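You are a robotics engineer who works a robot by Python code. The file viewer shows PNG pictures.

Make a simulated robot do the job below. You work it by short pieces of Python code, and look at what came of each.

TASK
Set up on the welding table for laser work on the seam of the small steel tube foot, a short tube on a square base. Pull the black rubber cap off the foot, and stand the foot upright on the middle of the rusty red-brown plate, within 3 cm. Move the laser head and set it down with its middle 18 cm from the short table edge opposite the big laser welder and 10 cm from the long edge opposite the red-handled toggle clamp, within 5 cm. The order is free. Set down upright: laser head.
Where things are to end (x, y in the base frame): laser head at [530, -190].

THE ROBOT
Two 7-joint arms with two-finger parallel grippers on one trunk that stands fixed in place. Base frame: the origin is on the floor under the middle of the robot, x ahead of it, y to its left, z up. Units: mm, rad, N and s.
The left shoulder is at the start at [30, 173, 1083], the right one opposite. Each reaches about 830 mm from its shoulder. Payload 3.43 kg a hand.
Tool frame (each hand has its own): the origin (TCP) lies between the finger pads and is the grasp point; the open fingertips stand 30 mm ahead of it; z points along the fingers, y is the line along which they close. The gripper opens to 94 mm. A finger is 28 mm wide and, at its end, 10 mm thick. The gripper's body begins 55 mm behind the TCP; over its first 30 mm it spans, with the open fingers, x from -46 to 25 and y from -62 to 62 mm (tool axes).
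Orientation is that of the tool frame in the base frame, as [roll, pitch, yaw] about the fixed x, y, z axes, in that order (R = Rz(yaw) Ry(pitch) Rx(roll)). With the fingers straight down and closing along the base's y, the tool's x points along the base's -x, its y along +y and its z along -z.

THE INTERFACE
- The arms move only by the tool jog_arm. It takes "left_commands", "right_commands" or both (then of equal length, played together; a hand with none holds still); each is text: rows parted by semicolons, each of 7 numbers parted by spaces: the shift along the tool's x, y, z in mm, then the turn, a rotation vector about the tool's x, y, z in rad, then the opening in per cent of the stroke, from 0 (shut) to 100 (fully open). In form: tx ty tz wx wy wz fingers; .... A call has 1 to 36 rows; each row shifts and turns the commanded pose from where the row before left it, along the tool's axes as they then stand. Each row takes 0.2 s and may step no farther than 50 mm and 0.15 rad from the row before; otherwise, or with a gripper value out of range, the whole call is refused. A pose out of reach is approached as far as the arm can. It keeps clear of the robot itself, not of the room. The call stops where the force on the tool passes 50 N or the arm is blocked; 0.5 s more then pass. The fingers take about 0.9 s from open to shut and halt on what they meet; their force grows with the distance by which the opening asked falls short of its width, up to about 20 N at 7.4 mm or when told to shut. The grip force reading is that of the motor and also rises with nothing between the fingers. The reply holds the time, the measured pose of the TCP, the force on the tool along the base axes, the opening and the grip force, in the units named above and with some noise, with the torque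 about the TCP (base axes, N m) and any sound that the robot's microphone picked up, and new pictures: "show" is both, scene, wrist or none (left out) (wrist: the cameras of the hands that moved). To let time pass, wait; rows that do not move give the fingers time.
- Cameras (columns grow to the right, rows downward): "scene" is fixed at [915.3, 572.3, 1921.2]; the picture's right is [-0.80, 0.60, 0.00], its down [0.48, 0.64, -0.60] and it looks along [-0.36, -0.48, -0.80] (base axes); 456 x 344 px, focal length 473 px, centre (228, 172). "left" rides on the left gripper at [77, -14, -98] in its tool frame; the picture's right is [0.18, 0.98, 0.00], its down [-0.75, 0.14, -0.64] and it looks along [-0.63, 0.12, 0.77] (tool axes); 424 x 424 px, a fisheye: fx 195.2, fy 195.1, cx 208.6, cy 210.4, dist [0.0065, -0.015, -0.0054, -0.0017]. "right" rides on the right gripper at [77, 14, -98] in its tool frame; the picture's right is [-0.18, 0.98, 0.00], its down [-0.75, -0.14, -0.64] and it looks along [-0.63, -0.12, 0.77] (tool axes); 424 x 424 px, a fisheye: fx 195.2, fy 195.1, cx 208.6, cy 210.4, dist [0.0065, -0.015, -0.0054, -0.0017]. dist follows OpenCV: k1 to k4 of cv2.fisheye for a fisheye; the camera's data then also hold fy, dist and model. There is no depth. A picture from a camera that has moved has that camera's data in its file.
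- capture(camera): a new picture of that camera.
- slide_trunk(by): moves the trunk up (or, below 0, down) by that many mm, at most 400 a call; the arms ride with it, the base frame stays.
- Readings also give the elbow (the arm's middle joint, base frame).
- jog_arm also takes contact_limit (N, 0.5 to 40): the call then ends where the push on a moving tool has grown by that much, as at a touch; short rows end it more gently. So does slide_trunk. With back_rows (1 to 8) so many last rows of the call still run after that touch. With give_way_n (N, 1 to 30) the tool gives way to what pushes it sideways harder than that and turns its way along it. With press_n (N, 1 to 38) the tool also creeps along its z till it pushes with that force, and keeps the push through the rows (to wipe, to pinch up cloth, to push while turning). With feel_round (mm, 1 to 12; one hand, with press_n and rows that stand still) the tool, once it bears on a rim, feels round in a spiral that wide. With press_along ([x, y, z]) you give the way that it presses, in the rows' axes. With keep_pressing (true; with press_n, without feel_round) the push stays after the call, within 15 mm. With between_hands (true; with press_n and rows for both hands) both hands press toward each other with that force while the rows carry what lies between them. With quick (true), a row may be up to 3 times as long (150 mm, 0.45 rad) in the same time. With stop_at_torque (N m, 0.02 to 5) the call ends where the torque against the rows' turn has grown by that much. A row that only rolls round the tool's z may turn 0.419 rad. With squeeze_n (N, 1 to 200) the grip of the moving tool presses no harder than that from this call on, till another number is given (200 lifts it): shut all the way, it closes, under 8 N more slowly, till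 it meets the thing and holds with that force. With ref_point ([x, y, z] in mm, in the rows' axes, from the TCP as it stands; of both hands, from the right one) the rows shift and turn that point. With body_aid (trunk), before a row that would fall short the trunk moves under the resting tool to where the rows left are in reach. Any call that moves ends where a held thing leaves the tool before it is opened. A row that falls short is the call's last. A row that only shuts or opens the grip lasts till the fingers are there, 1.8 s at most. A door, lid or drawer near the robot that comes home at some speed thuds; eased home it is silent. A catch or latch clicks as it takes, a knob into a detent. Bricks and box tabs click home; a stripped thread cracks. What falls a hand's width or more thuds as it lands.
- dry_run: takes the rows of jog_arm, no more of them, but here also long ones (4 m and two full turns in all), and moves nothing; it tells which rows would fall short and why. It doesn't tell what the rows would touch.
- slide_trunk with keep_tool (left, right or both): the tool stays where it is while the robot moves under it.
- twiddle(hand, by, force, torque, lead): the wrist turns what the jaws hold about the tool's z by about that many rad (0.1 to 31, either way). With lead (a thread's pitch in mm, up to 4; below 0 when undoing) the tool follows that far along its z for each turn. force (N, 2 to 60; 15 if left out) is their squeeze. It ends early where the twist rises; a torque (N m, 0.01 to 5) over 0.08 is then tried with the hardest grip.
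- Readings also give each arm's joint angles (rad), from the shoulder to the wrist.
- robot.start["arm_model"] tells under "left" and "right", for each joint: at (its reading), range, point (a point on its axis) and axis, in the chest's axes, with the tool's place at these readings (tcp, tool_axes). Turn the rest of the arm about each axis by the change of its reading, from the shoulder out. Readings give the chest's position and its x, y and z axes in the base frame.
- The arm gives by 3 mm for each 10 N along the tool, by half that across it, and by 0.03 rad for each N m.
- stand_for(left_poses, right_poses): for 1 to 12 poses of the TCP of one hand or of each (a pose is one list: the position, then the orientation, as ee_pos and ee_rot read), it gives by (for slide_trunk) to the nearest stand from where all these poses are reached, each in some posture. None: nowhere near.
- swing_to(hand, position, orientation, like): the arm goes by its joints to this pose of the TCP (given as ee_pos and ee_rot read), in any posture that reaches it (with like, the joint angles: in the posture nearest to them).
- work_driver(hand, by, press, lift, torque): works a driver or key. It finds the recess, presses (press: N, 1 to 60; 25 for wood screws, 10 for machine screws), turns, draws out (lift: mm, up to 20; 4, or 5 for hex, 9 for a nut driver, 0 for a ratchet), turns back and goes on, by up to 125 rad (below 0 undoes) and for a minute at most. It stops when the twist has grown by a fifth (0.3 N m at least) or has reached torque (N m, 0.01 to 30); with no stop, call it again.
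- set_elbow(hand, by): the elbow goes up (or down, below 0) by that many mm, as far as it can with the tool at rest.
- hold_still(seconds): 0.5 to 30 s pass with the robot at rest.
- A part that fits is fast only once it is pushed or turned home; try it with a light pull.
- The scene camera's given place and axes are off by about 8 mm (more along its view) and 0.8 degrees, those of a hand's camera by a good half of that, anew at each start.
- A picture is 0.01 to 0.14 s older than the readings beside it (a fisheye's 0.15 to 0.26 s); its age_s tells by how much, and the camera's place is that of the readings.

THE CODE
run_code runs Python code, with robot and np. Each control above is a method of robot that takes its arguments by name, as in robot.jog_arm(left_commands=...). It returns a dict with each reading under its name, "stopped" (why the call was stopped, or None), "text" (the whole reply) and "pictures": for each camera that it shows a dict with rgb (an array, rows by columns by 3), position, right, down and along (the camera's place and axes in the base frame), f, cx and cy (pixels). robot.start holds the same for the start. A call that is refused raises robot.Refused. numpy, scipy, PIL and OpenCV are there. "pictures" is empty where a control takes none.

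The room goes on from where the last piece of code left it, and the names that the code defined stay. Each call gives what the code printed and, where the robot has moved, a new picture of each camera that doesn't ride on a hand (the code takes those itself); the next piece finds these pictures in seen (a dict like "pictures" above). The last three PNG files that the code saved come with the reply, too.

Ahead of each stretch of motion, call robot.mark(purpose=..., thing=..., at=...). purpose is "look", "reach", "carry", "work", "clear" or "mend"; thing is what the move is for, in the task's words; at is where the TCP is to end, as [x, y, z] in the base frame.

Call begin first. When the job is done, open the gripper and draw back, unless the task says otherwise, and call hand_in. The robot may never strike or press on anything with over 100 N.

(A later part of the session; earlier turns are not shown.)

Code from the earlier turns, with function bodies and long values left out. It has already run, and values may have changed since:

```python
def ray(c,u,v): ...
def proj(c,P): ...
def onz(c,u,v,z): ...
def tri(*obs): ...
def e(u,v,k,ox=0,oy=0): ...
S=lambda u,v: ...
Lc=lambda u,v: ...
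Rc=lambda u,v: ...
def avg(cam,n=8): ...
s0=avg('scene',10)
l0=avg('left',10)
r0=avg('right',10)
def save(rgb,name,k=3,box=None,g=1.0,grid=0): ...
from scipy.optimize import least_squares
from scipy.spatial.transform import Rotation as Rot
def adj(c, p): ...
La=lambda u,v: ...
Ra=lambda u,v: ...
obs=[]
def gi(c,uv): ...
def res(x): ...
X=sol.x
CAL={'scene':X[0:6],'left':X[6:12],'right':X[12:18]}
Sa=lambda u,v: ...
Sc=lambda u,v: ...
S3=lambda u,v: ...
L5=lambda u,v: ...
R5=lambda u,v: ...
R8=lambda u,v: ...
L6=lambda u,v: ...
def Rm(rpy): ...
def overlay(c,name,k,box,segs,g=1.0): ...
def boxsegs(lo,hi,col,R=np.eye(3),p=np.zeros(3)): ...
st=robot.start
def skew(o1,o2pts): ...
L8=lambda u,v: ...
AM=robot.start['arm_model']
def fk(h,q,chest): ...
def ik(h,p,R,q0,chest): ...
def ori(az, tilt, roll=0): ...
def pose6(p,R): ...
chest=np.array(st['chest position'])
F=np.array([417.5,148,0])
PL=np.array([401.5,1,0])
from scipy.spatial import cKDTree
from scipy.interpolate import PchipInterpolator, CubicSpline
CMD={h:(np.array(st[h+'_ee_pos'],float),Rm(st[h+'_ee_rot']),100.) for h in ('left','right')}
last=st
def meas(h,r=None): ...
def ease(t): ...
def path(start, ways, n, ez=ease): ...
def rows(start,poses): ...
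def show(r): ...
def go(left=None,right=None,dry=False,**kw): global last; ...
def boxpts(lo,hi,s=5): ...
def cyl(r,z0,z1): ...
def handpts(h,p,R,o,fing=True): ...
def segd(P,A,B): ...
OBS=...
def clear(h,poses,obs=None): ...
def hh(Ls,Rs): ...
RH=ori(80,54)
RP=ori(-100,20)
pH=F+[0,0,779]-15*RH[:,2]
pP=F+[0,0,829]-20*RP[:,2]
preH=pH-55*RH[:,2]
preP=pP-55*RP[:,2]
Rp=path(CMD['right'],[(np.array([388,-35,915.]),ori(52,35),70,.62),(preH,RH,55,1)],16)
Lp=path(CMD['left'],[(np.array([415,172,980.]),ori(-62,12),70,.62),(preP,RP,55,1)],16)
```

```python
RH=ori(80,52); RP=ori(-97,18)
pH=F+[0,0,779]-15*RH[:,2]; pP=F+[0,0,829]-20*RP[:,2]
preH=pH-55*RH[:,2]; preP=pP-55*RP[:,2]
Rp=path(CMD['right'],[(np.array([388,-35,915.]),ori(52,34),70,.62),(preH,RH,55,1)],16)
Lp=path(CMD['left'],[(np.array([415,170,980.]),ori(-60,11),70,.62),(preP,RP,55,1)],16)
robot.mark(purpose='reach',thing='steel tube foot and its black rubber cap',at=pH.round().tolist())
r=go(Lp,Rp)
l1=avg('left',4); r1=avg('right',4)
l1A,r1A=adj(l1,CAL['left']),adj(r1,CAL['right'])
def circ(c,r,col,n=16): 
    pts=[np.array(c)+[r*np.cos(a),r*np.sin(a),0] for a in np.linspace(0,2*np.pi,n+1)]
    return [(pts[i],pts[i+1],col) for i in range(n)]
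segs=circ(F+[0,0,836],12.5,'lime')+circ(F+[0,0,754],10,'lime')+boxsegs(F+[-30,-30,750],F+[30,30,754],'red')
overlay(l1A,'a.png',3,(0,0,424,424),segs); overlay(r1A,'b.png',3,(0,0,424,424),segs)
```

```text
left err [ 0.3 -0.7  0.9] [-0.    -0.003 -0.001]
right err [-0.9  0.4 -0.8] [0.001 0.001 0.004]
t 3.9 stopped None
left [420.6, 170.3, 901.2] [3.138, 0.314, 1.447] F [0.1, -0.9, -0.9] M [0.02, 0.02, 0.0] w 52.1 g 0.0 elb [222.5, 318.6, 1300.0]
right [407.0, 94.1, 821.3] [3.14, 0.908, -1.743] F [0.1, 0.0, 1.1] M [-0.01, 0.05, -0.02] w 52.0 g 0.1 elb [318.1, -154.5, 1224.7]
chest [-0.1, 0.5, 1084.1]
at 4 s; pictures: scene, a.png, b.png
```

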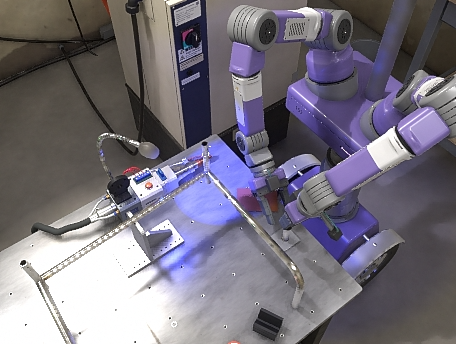

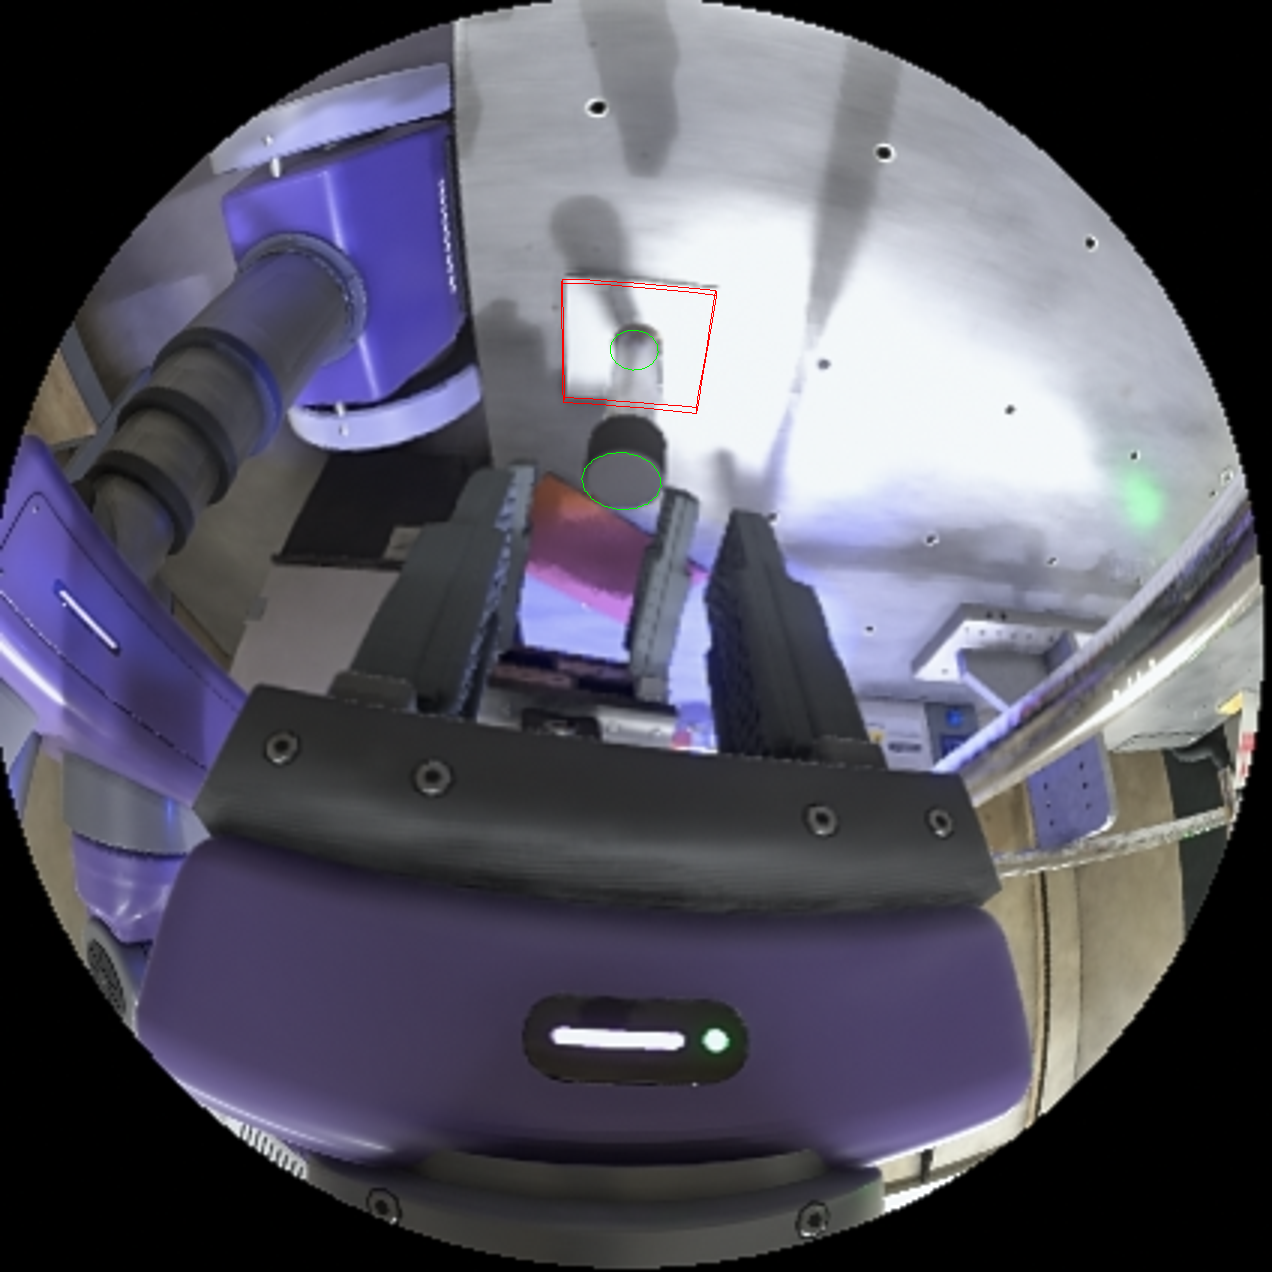

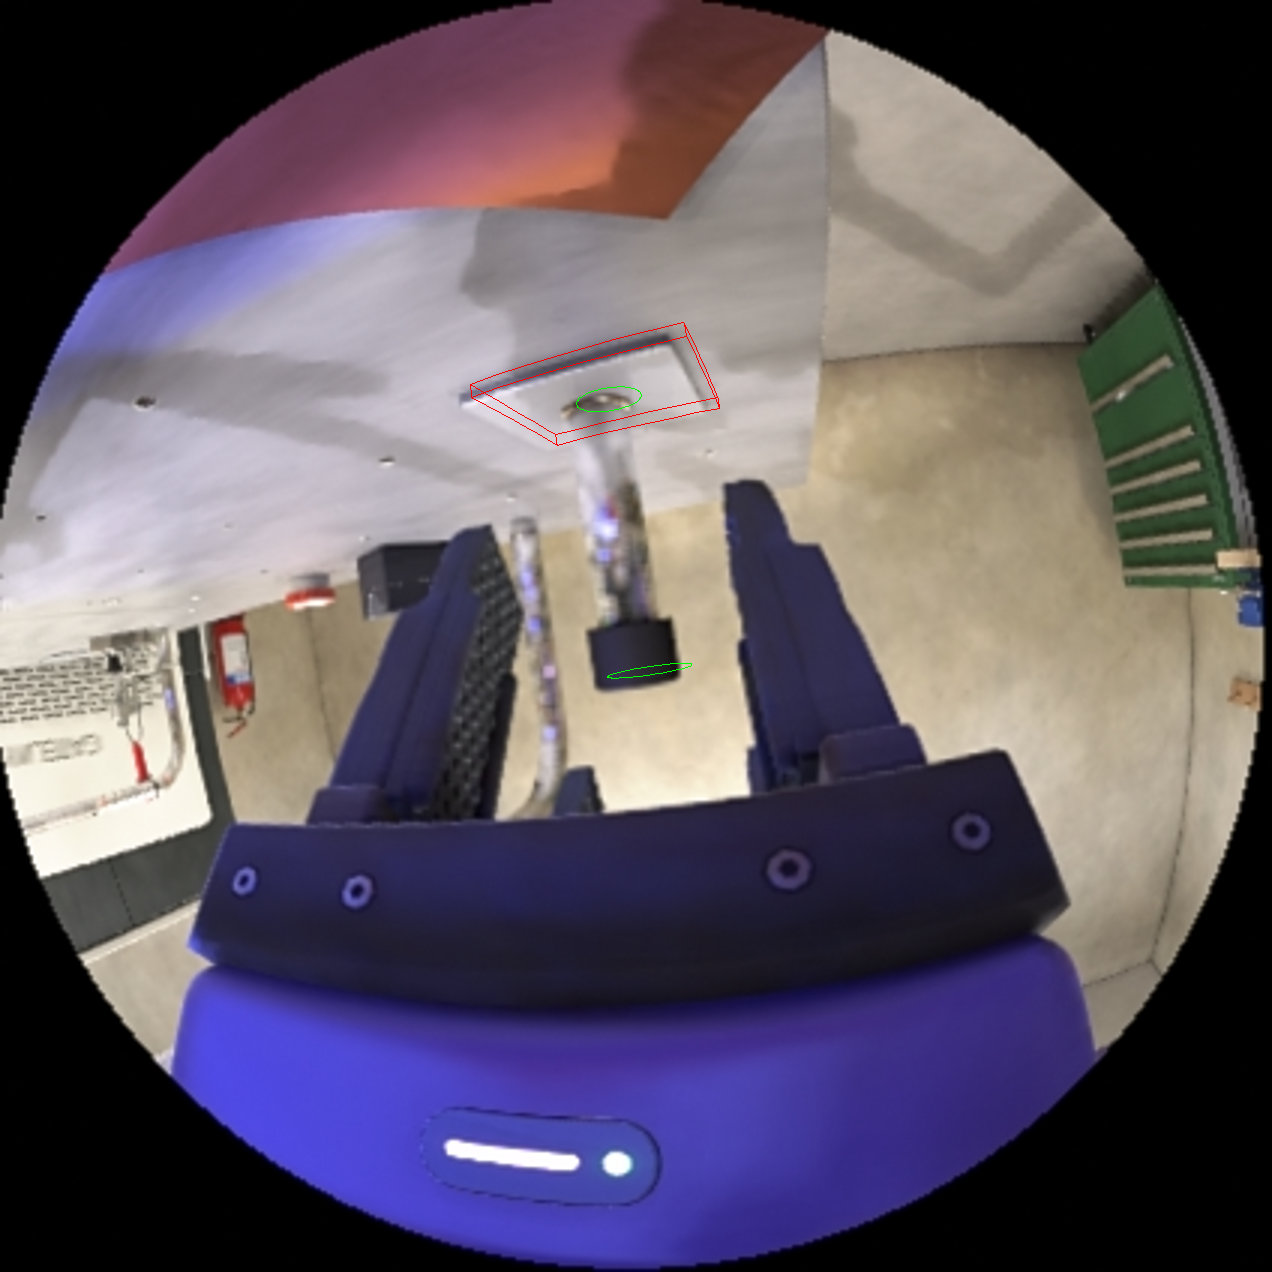

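```python
def gi2(c,uv):
    P=onz(c,*uv,751); return (round((P[0]-398)/100),round((P[1]+252)/100)),P.round(0)
for h in [(597,107),(884,152),(1090,243),(824,364),(1010,409),(1134,456),(931,539),(1052,561),(869,629),(773,516)]:
    uv=e(*h,3); g,P=gi2(l1A,uv); print(g,P); obs.append(('l',l1,uv,g))
for h,g in [((144,402),(1,3)),((387,461),(1,4)),((511,497),(1,5)),((709,453),(0,5)),((41,518),(2,3))]:
    uv=e(*h,3); g2,P=gi2(r1A,uv); print(g,g2,P); obs.append(('r',r1,uv,g))
sol=least_squares(res,X,loss='soft_l1',x_scale=[1,1,1,.001,.001,.001]*3+[1,1,1,.001]); X=sol.x
print(X.round(4)); r=res(X); print(np.abs(r[:2*len(obs)]).reshape(-1,2).max(1).round(1))
print(np.sqrt(np.diag(np.linalg.inv(sol.jac.T@sol.jac))).round(4))
CAL={'scene':X[0:6],'left':X[6:12],'right':X[12:18]}
sA,lA,rA=adj(s0,CAL['scene']),adj(l0,CAL['left']),adj(r0,CAL['right'])
l1A,r1A=adj(l1,CAL['left']),adj(r1,CAL['right'])
print('cap top',tri((l1A,*e(623,481,3)),(r1A,*e(637,683,3)),Sc(686,652),L5(922,354),R5(1069,314)))
print('cap bottom',tri((l1A,*e(626,441,3)),(r1A,*e(631,627,3))))
print('corner',tri((l1A,*e(566,399,3)),(r1A,*e(672,341,3))),tri((l1A,*e(699,410,3)),(r1A,*e(459,404,3))))
def fsegs(h,r):
    p,R=meas(h,r); w=r[h+'_width']/2
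    return boxsegs((-14,w,-30),(14,w+10,30),'yellow',R,p)+boxsegs((-14,-w-10,-30),(14,-w,30),'yellow',R,p)
overlay(l1A,'a.png',7,(140,80,280,250),fsegs('left',last)+fsegs('right',last)); overlay(r1A,'b.png',7,(130,95,290,280),fsegs('right',last)+fsegs('left',last),g=.7)
```

```text
(0, 5) [399. 251. 751.]
(1, 5) [498. 251. 751.]
(2, 5) [599. 251. 751.]
(1, 4) [499. 152. 751.]
(2, 4) [598. 152. 751.]
(3, 4) [699. 151. 751.]
(2, 3) [598.  52. 751.]
(3, 3) [699.  52. 751.]
(2, 2) [598. -47. 751.]
(1, 3) [499.  53. 751.]
(1, 3) (1, 3) [503.  49. 751.]
(1, 4) (1, 4) [503. 149. 751.]
(1, 5) (1, 5) [502. 247. 751.]
(0, 5) (0, 5) [401. 247. 751.]
(2, 3) (2, 3) [606.  49. 751.]
[-4.271900e+00 -5.670800e+00 -6.356100e+00 -1.250000e-02 -1.050000e-02
 -5.200000e-03  3.804700e+00  2.848400e+00 -8.504000e-01 -6.500000e-03
 -6.700000e-03 -4.800000e-03  6.254000e-01 -2.230400e+00  9.605900e+00
 -8.400000e-03 -2.100000e-03  5.600000e-03  4.005225e+02 -2.510016e+02
  7.516393e+02 -1.700000e-03]
[0.6 0.1 0.7 0.4 0.1 0.8 0.8 0.2 0.6 1.2 1.  0.1 0.2 0.7 0.4 0.1 0.8 0.6
 0.6 0.8 0.5 0.2 0.6 0.2 0.4 0.5 0.5 0.6 0.6 0.6 0.8 0.4 0.4 0.8 0.6 0.4
 1.2 0.9 0.5 0.5 0.4 0.6 0.6 0.6 0.5 0.8 0.4 0.6 0.4 0.4 1.4 0.3 0.8 0.4
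 0.8 0.1 0.7 0.5 0.7 0.8 0.2 0.1 0.4 0.5 0.1 0.4 1.1 0.2 0.5 0.7 1.1 0.5
 0.6 1.8 0.9 0.6]
[4.0055e+00 3.3334e+00 1.8459e+00 2.5000e-03 3.0000e-03 2.7000e-03
 8.0330e-01 1.4275e+00 1.0346e+00 2.2000e-03 2.8000e-03 2.3000e-03
 7.7200e-01 1.4439e+00 5.5070e-01 2.3000e-03 3.1000e-03 1.9000e-03
 5.0840e-01 4.2780e-01 1.3610e+00 2.9000e-03]
cap top (array([420.5, 148.2, 838.7]), [0.6, 1.1, 1.0, 1.5, 1.1])
cap bottom (array([420.4, 151.1, 823.2]), [0.7, 0.7])
corner (array([390.2, 117.8, 755.3]), [0.1, 0.1]) (array([449.9, 117.6, 755.6]), [0.0, 0.0])
at 4 s; pictures: a.png, b.png
```

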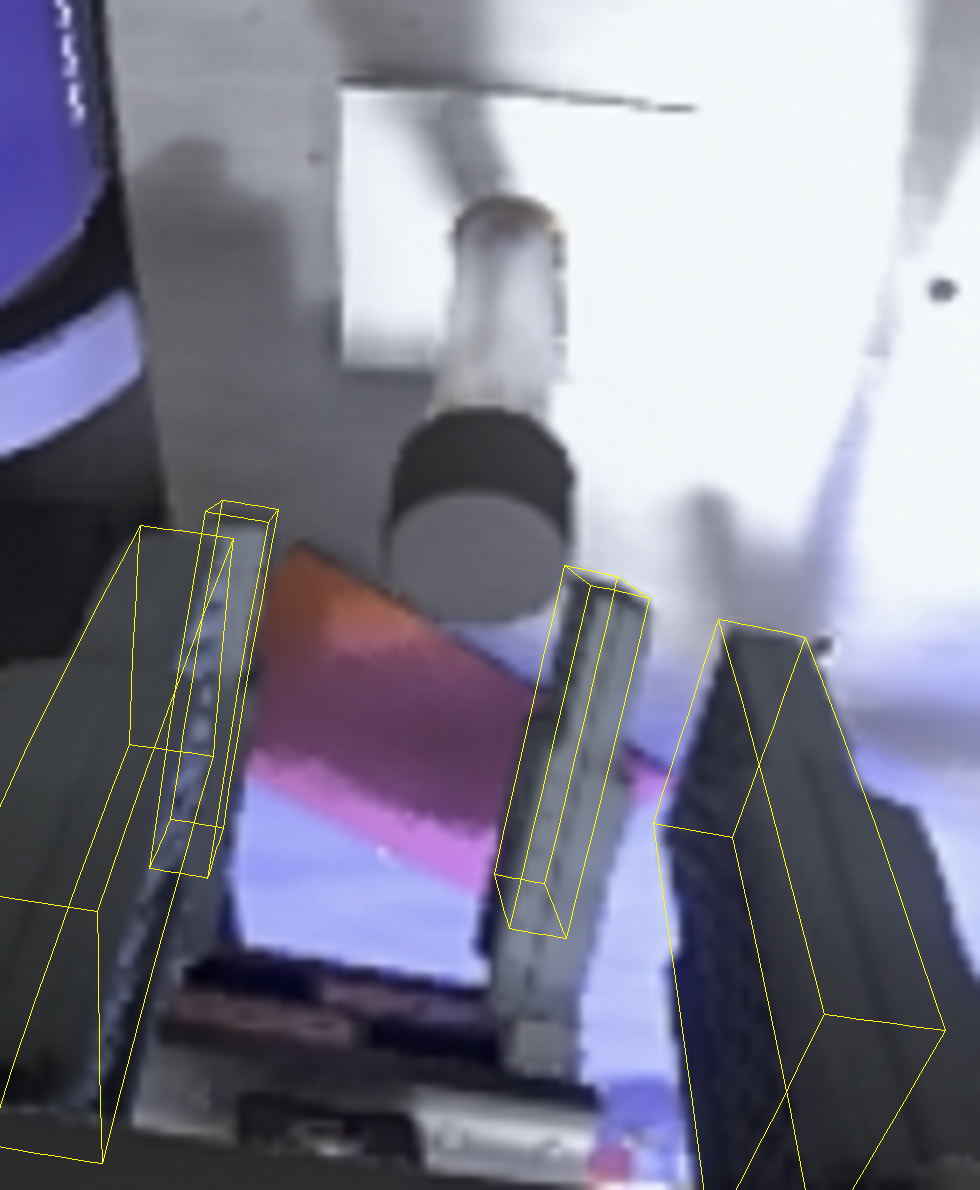

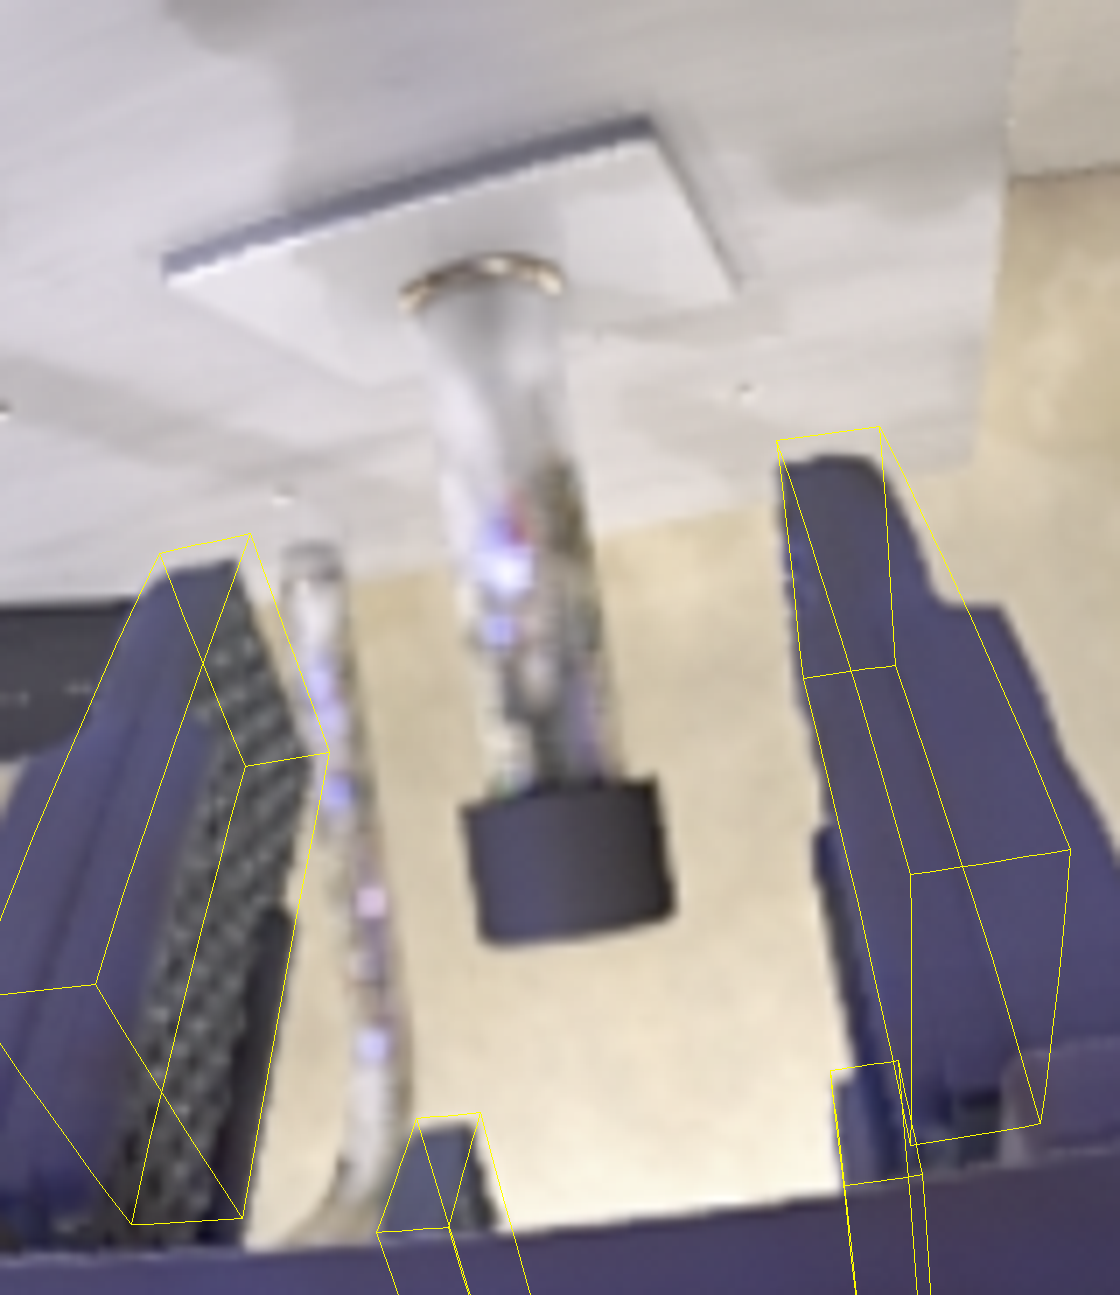

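```python
F=np.array([420.2,148,0])
pH=F+[0,0,780.5]-15*RH[:,2]; pP=F+[0,0,830.5]-20*RP[:,2]
Rp=path(CMD['right'],[(pH,RH,42,1)],6); Lp=path(CMD['left'],[(pP,RP,46,1)],6)
print(hh(Lp,Rp))
Rp+=[(pH,RH,0)]; Lp+=[(pP,RP,0)]
robot.mark(purpose='reach',thing='steel tube foot and its black rubber cap',at=pH.round().tolist())
r=go(Lp,Rp)
l2=avg('left',2); r2=avg('right',2)
save(l2['rgb'],'a.png',2.5,g=.8); save(r2['rgb'],'b.png',2.5,g=.8)
```

```text
[55, 46, 35, 25, 15, 9]
left err [-0.1  0.8  1. ] [-0.004  0.     0.001]
right err [1.8 1.7 0.3] [-0.001  0.003  0.004]
t 6.5 stopped None
left [420.9, 154.9, 850.5] [-3.142, 0.318, 1.449] F [-2.0, -0.3, 0.7] M [-0.03, 0.08, -0.02] w 24.5 g 19.8 elb [255.3, 314.6, 1272.7]
right [419.9, 138.1, 790.0] [3.137, 0.906, -1.745] F [1.5, -0.2, -0.3] M [-0.02, 0.03, -0.02] w 19.6 g 19.8 elb [331.6, -124.6, 1191.8]
chest [-0.0, 0.6, 1084.1]
at 7 s; pictures: scene, a.png, b.png
```

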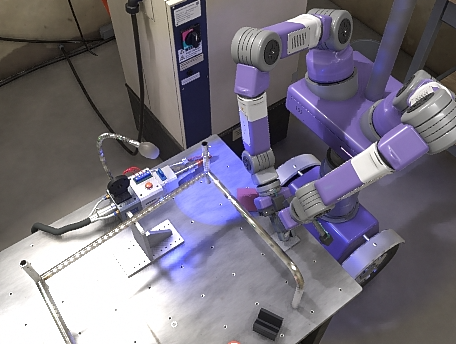

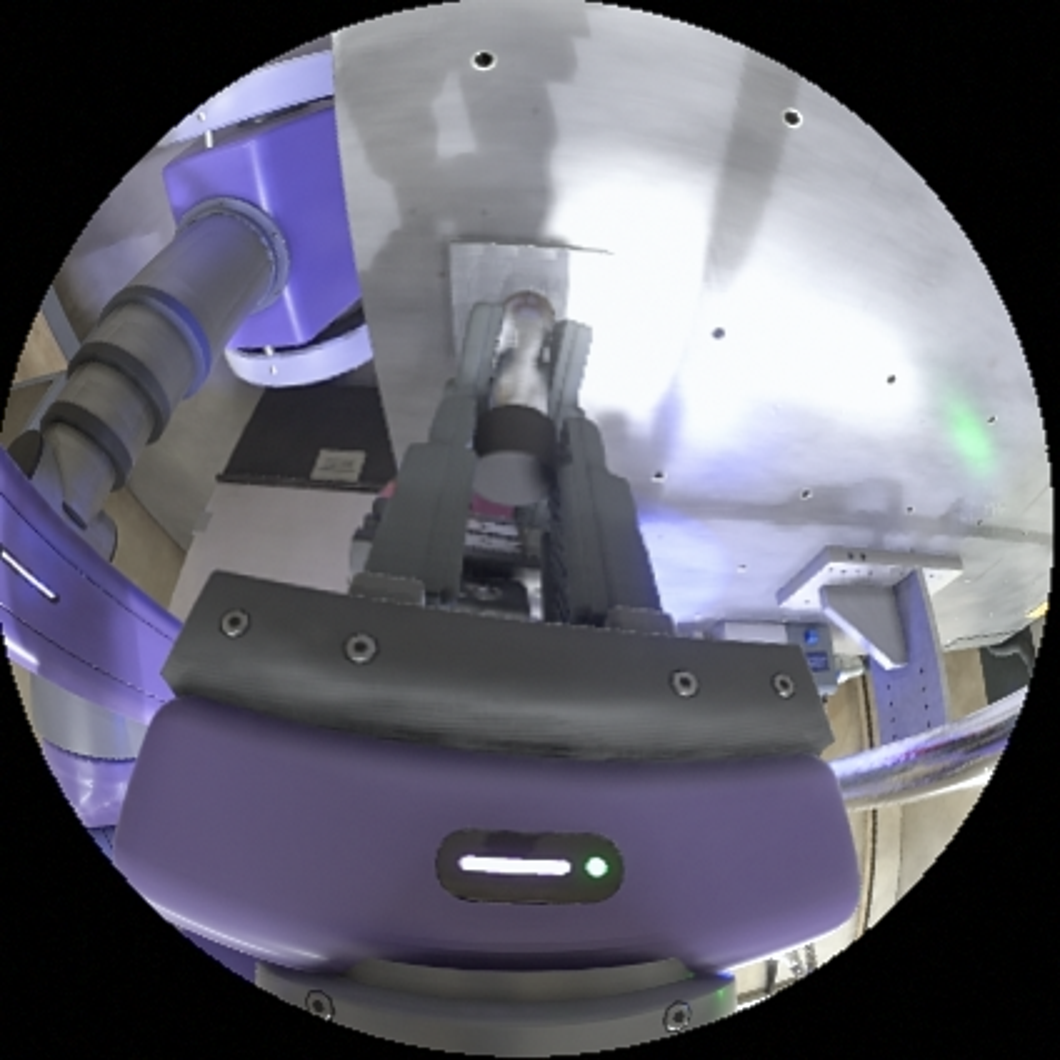

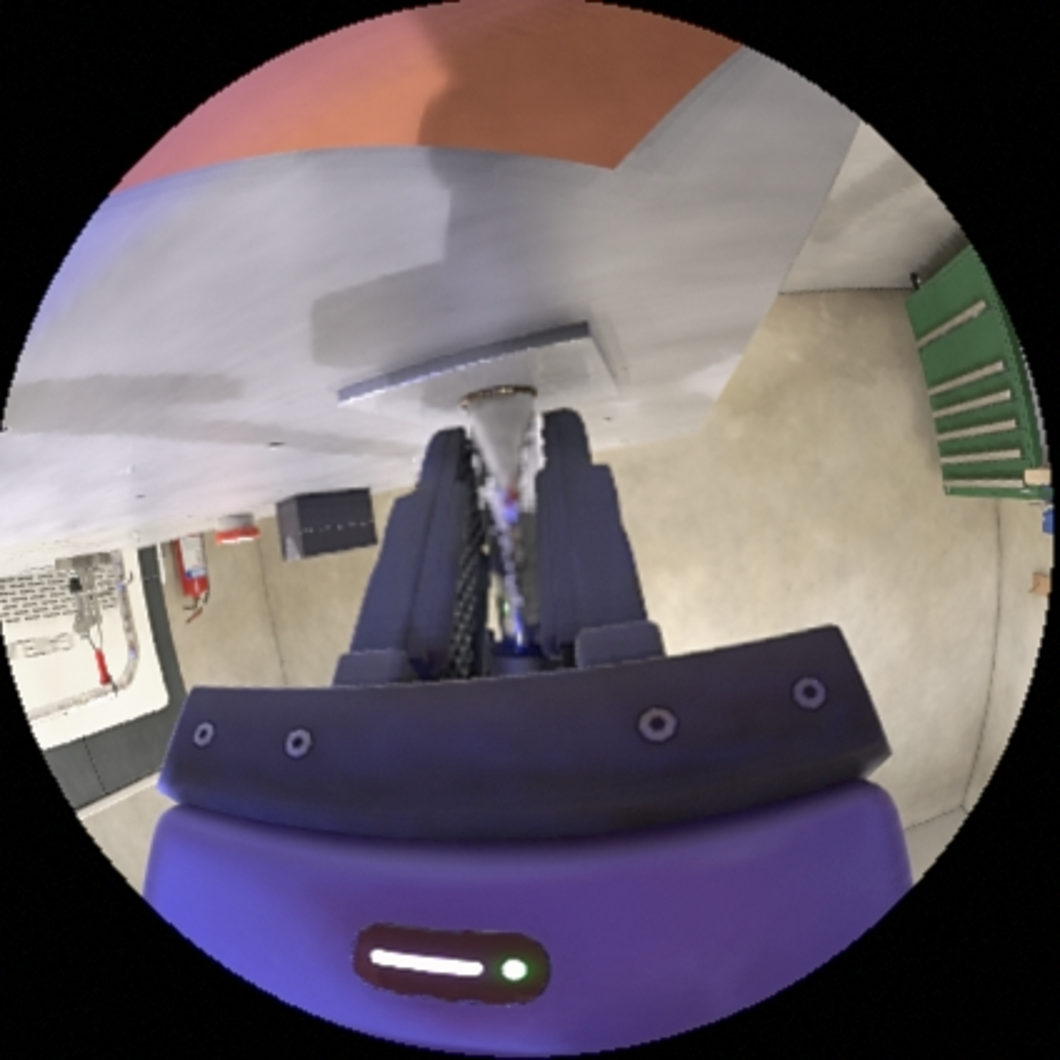

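```python
Lp=[(pP+[0,y,z],RP,0) for y,z in [(0,2),(0,5),(0,8),(0,12),(0,16),(0,21),(0.5,27),(2,33)]]
print(hh([(p,R,26) for p,R,o in Lp],[(pH,RH,21)]*len(Lp)))
robot.mark(purpose='work',thing='black rubber cap',at=Lp[-1][0].round().tolist())
r=go(Lp); print(r['text'])
l2=avg('left',2); r2=avg('right',2)
save(l2['rgb'],'a.png',2.5,g=.8); save(r2['rgb'],'b.png',2.5,g=.8)
```

```text
[11, 14, 15, 15, 14, 12, 11, 11]
left err [-1.2  1.2  1.2] [-0.003 -0.002 -0.001]
t 8.5 stopped None
left [419.8, 157.3, 883.7] [3.139, 0.317, 1.447] F [0.0, -0.2, 0.6] M [-0.02, 0.02, 0.01] w 24.5 g 19.7 elb [235.5, 313.0, 1288.4]
right [417.1, 137.5, 790.0] [3.138, 0.907, -1.742] F [-0.5, -0.8, 0.9] M [0.01, -0.04, 0.03] w 18.8 g 20.0 elb [331.6, -124.6, 1191.8]
chest [-0.1, 0.6, 1084.1]
time_s: 8.5
left_ee_pos: [419.8, 157.3, 883.7]
left_ee_rot: [3.139, 0.317, 1.447]
left_wrist_force: [0.0, -0.2, 0.6]
left_moment: [-0.02, 0.02, 0.01]
left_width: 24.5
left_grip_force: 19.7
left_joint angles: [0.332, 0.62, 0.269, 1.981, -0.339, 0.616, -1.513]
left_elbow: [235.5, 313.0, 1288.4]
right_ee_pos: [417.1, 137.5, 790.0]
right_ee_rot: [3.138, 0.907, -1.742]
right_wrist_force: [-0.5, -0.8, 0.9]
right_moment: [0.01, -0.04, 0.03]
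right_width: 18.8
right_grip_force: 20.0
right_joint angles: [-0.276, 1.197, -0.051, 1.873, -1.194, -0.574, 0.052]
right_elbow: [331.6, -124.6, 1191.8]
left joints allow a turn about the tool's z of: [2.094, -5.76]
trunk travel left (down, up): [-200.0, 210.0]
chest position: [-0.1, 0.6, 1084.1]
chest axes: [[1.0, 0.0, 0.0001], [0.0, 1.0, 0.0], [-0.0001, 0.0, 1.0]]
heard: pop
at 9 s; pictures: scene, a.png, b.png
```

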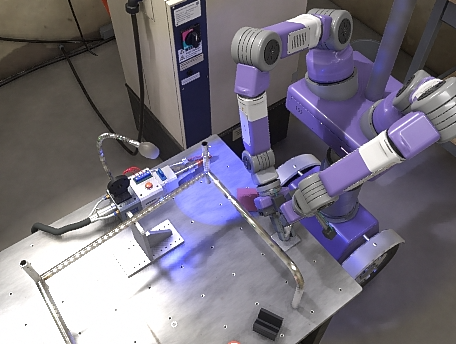

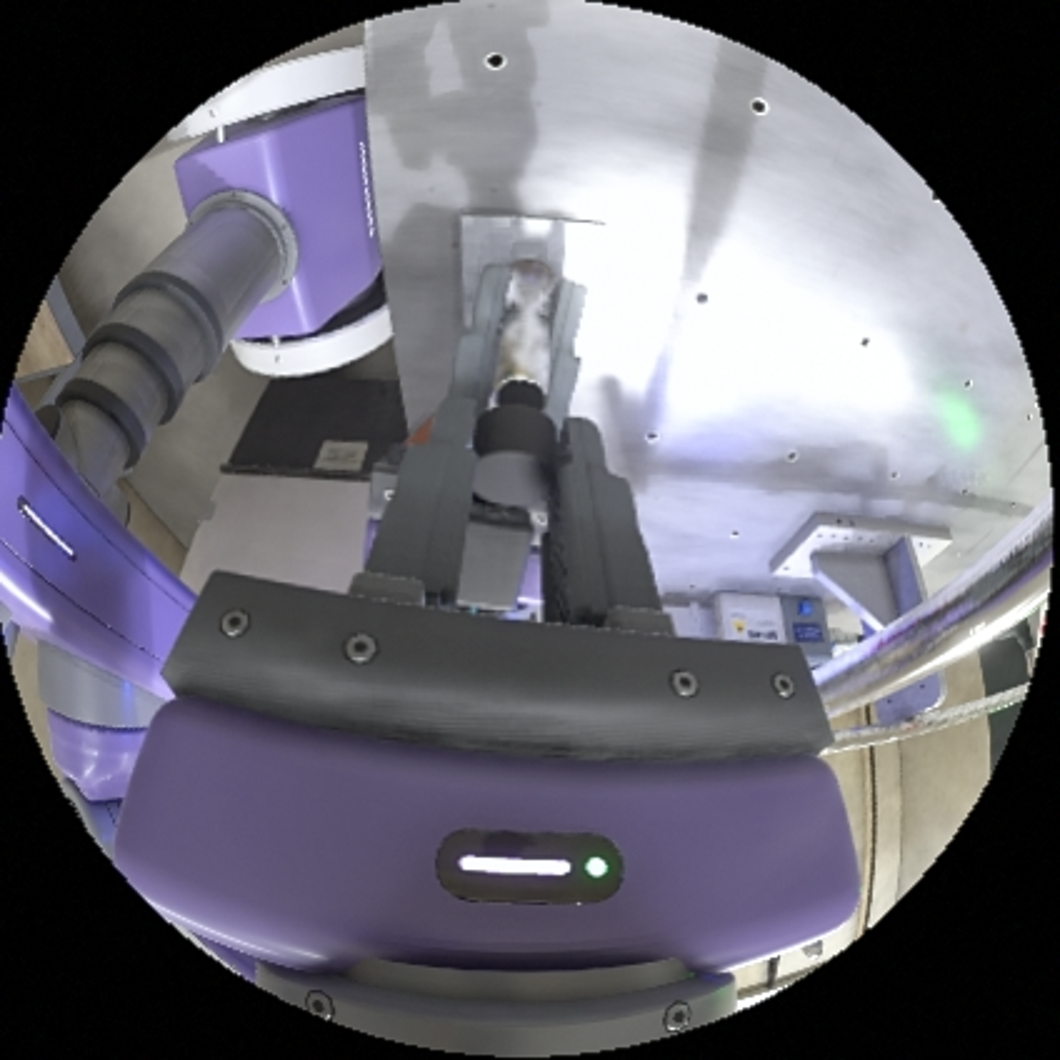

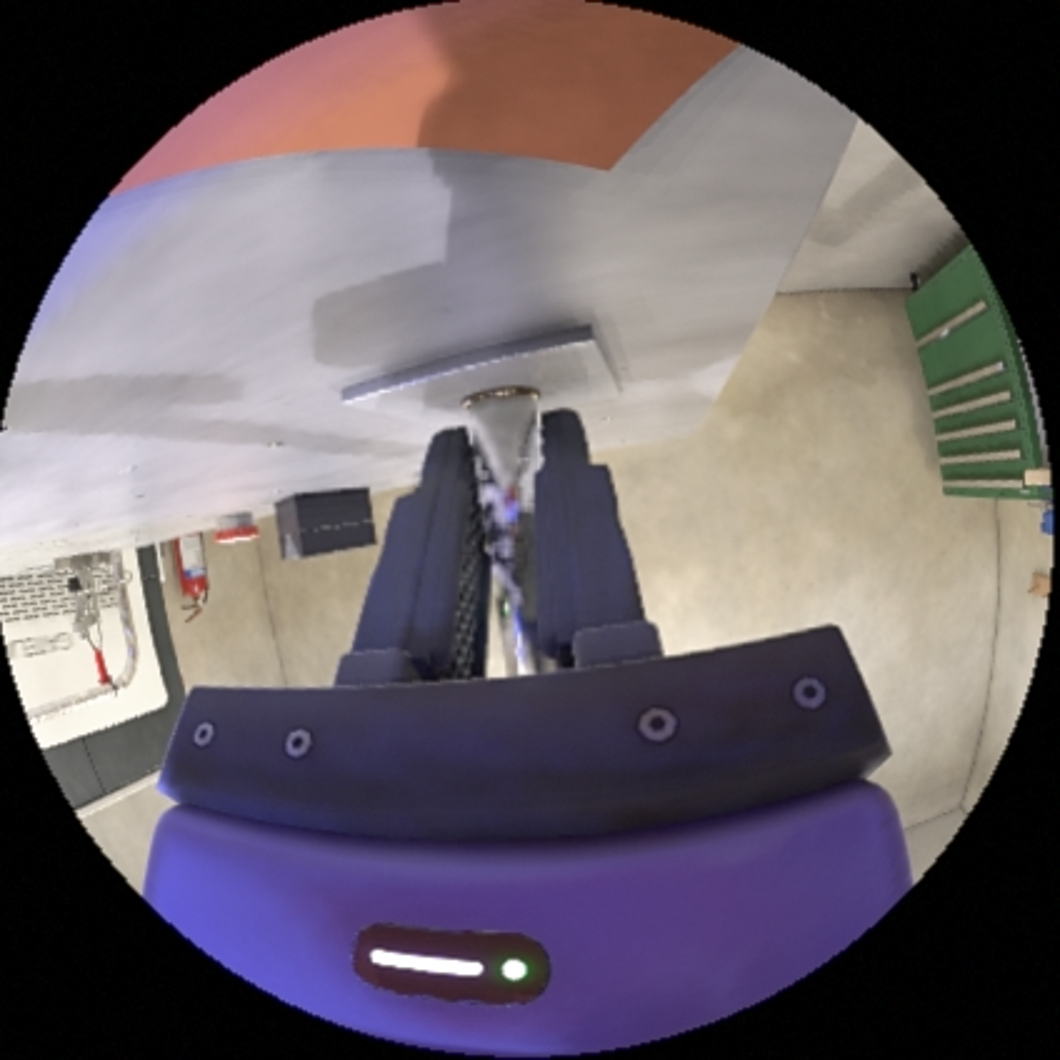

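```python
c1=tri(Sc(608,414),L5(594,54),R5(712,72))[0]; c2=tri(Sc(615,571),L5(733,180),R5(837,178),(r1A,*e(668,218,3)))[0]; c3=tri(L5(428,238),R5(569,281))[0]; c4=tri(L5(537,376),R5(706,372))[0]
print(c1,c2,c3,c4); PL=(c1+c2+c3+c4)/4; print(PL); PL[2]=0
pH2=pH+(PL-F)+[0,0,3]
RP2=ori(-97,10); pC=np.array([410,243,784.])
Rp=path(CMD['right'],[(pH+[0,-4,14],RH,0,.2),((pH+pH2)/2+[0,0,22],RH,0,.52),(pH2+[0,3,17],RH,0,.82),(pH2+[0,0,7],RH,0,1)],11)
Lp=path(CMD['left'],[(np.array([418,192,884.]),ori(-97,16),0,.25),(np.array([412,236,835.]),ori(-97,12),0,.68),(pC+[0,0,7],RP2,0,1)],11)
print(hh([(p,R,26) for p,R,o in Lp],[(p,R,21) for p,R,o in Rp]),clear('left',[(p,R,26) for p,R,o in Lp]),clear('right',[(p,R,21) for p,R,o in Rp],{**OBS,'nozzle':((435,-191,788),(570,-193,788),22)}))
go(Lp,Rp,dry=True)
robot.mark(purpose='carry',thing='steel tube foot to the rusty plate, black rubber cap to the table',at=pH2.round().tolist())
r=go(Lp,Rp)
l3=avg('left',2); r3=avg('right',2)
save(l3['rgb'],'a.png',2.5,g=.8); save(r3['rgb'],'b.png',2.5,g=.8)
```

```text
[333.    7.3 754.7] [381.   69.4 753.9] [424.3 -63.7 740.4] [476.1  -3.2 754.7]
[403.6     2.45  750.925]
[21, 35, 49, 64, 88, 121, 160, 188, 192, 192, 190] {'rail': 26, 'leg': 44, 'post': 207, 'rail2': 210, 'lamp': 298, 'neck': 449, 'neck2': 358, 'tube': 22, 'table': 5} {'rail': 53, 'leg': 155, 'post': 63, 'rail2': 68, 'lamp': 192, 'neck': 300, 'neck2': 250, 'tube': -7, 'nozzle': 44, 'table': 11}
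every row is in reach
left err [ 0.6 -1.1  0.2] [ 0.002  0.    -0.001]
right err [-1.1  1.4 -2. ] [-0.004  0.003  0.002]
t 11.1 stopped None
left [410.6, 241.9, 791.2] [-3.141, 0.173, 1.448] F [0.7, 0.3, 0.0] M [-0.01, -0.03, 0.02] w 24.5 g 19.8 elb [262.6, 329.9, 1248.3]
right [400.4, -7.8, 797.7] [3.138, 0.903, -1.746] F [1.8, 0.2, -1.4] M [-0.01, 0.01, 0.03] w 18.7 g 20.0 elb [324.3, -217.3, 1216.6]
chest [-0.5, -0.1, 1084.5]
at 11 s; pictures: scene, a.png, b.png
```

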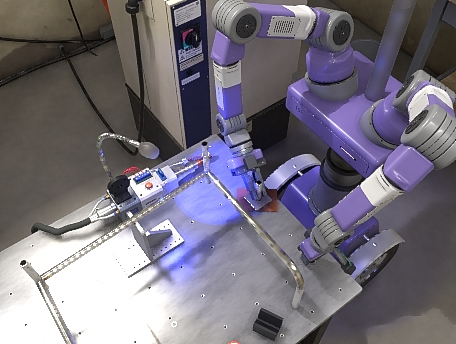

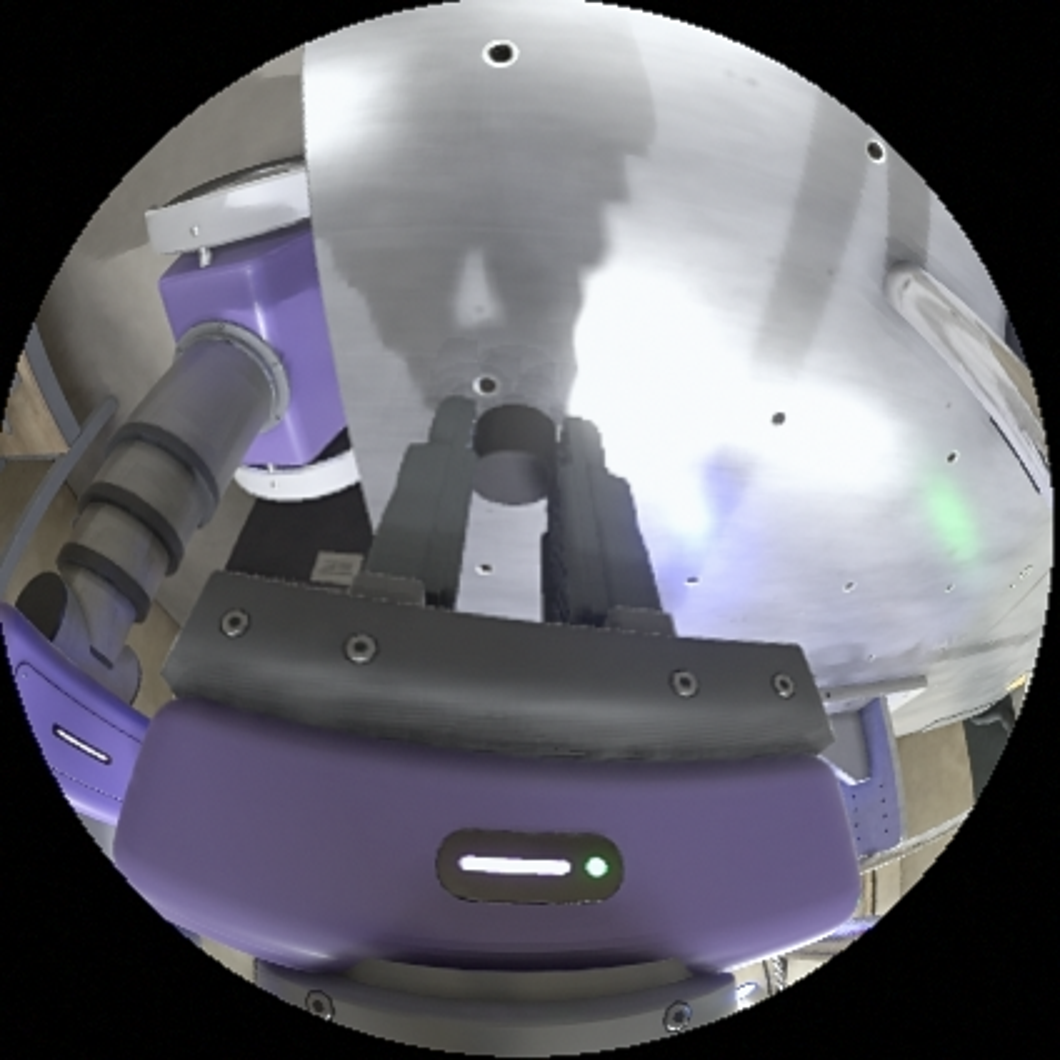

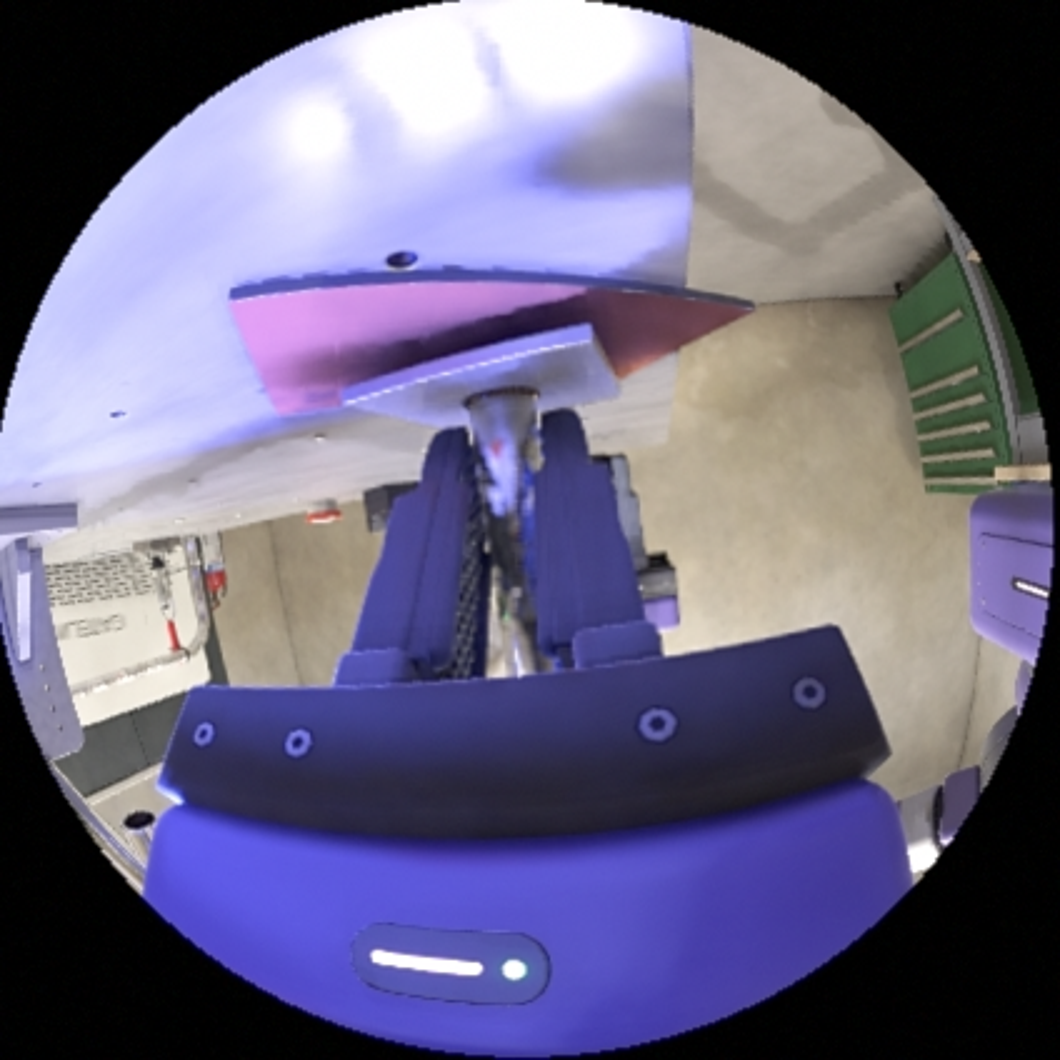

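```python
Rp=[(pH2+[0,0,z],RH,0) for z in (4.5,2.5,0.8,-0.5)]; Lp=[(pC+[0,0,z],RP2,0) for z in (4,2,0.3,-1)]
robot.mark(purpose='carry',thing='steel tube foot onto the rusty plate, black rubber cap onto the table',at=pH2.round().tolist())
r=go(Lp,Rp,contact_limit=5); print(r['text'])
l3=avg('left',2); r3=avg('right',2)
save(l3['rgb'],'a.png',5,(130,100,290,260),g=.8); save(r3['rgb'],'b.png',5,(80,80,320,240),g=.8)
```

```text
left err [-0.9  1.2  1. ] [ 0.002  0.    -0.001]
right err [-0.9  0.3  0.8] [-0.002  0.002  0.003]
t 12.2 stopped None
left [409.1, 244.2, 784.0] [-3.141, 0.173, 1.448] F [0.0, -0.7, 0.0] M [0.0, 0.02, -0.02] w 24.5 g 19.7 elb [265.8, 328.1, 1243.6]
right [400.6, -8.9, 793.0] [3.139, 0.905, -1.744] F [-0.2, 0.2, -0.5] M [-0.02, -0.04, -0.03] w 18.4 g 20.1 elb [327.9, -216.9, 1209.3]
chest [-0.5, -0.0, 1084.5]
time_s: 12.2
left_ee_pos: [409.1, 244.2, 784.0]
left_ee_rot: [-3.141, 0.173, 1.448]
left_wrist_force: [0.0, -0.7, 0.0]
left_moment: [0.0, 0.02, -0.02]
left_width: 24.5
left_grip_force: 19.7
left_joint angles: [0.38, 0.791, 0.061, 1.937, -0.546, 0.431, -1.527]
left_elbow: [265.8, 328.1, 1243.6]
right_ee_pos: [400.6, -8.9, 793.0]
right_ee_rot: [3.139, 0.905, -1.744]
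right_wrist_force: [-0.2, 0.2, -0.5]
right_moment: [-0.02, -0.04, -0.03]
right_width: 18.4
right_grip_force: 20.1
right_joint angles: [-0.033, 1.04, -0.199, 2.056, -1.487, -0.726, 0.021]
right_elbow: [327.9, -216.9, 1209.3]
left joints allow a turn about the tool's z of: [1.92, -5.934]
right joints allow a turn about the tool's z of: [2.967, -3.142]
trunk travel left (down, up): [-200.0, 210.0]
chest position: [-0.5, -0.0, 1084.5]
chest axes: [[1.0, 0.0, -0.0001], [0.0, 1.0, 0.0], [0.0001, 0.0, 1.0]]
at 12 s; pictures: scene, a.png, b.png
```

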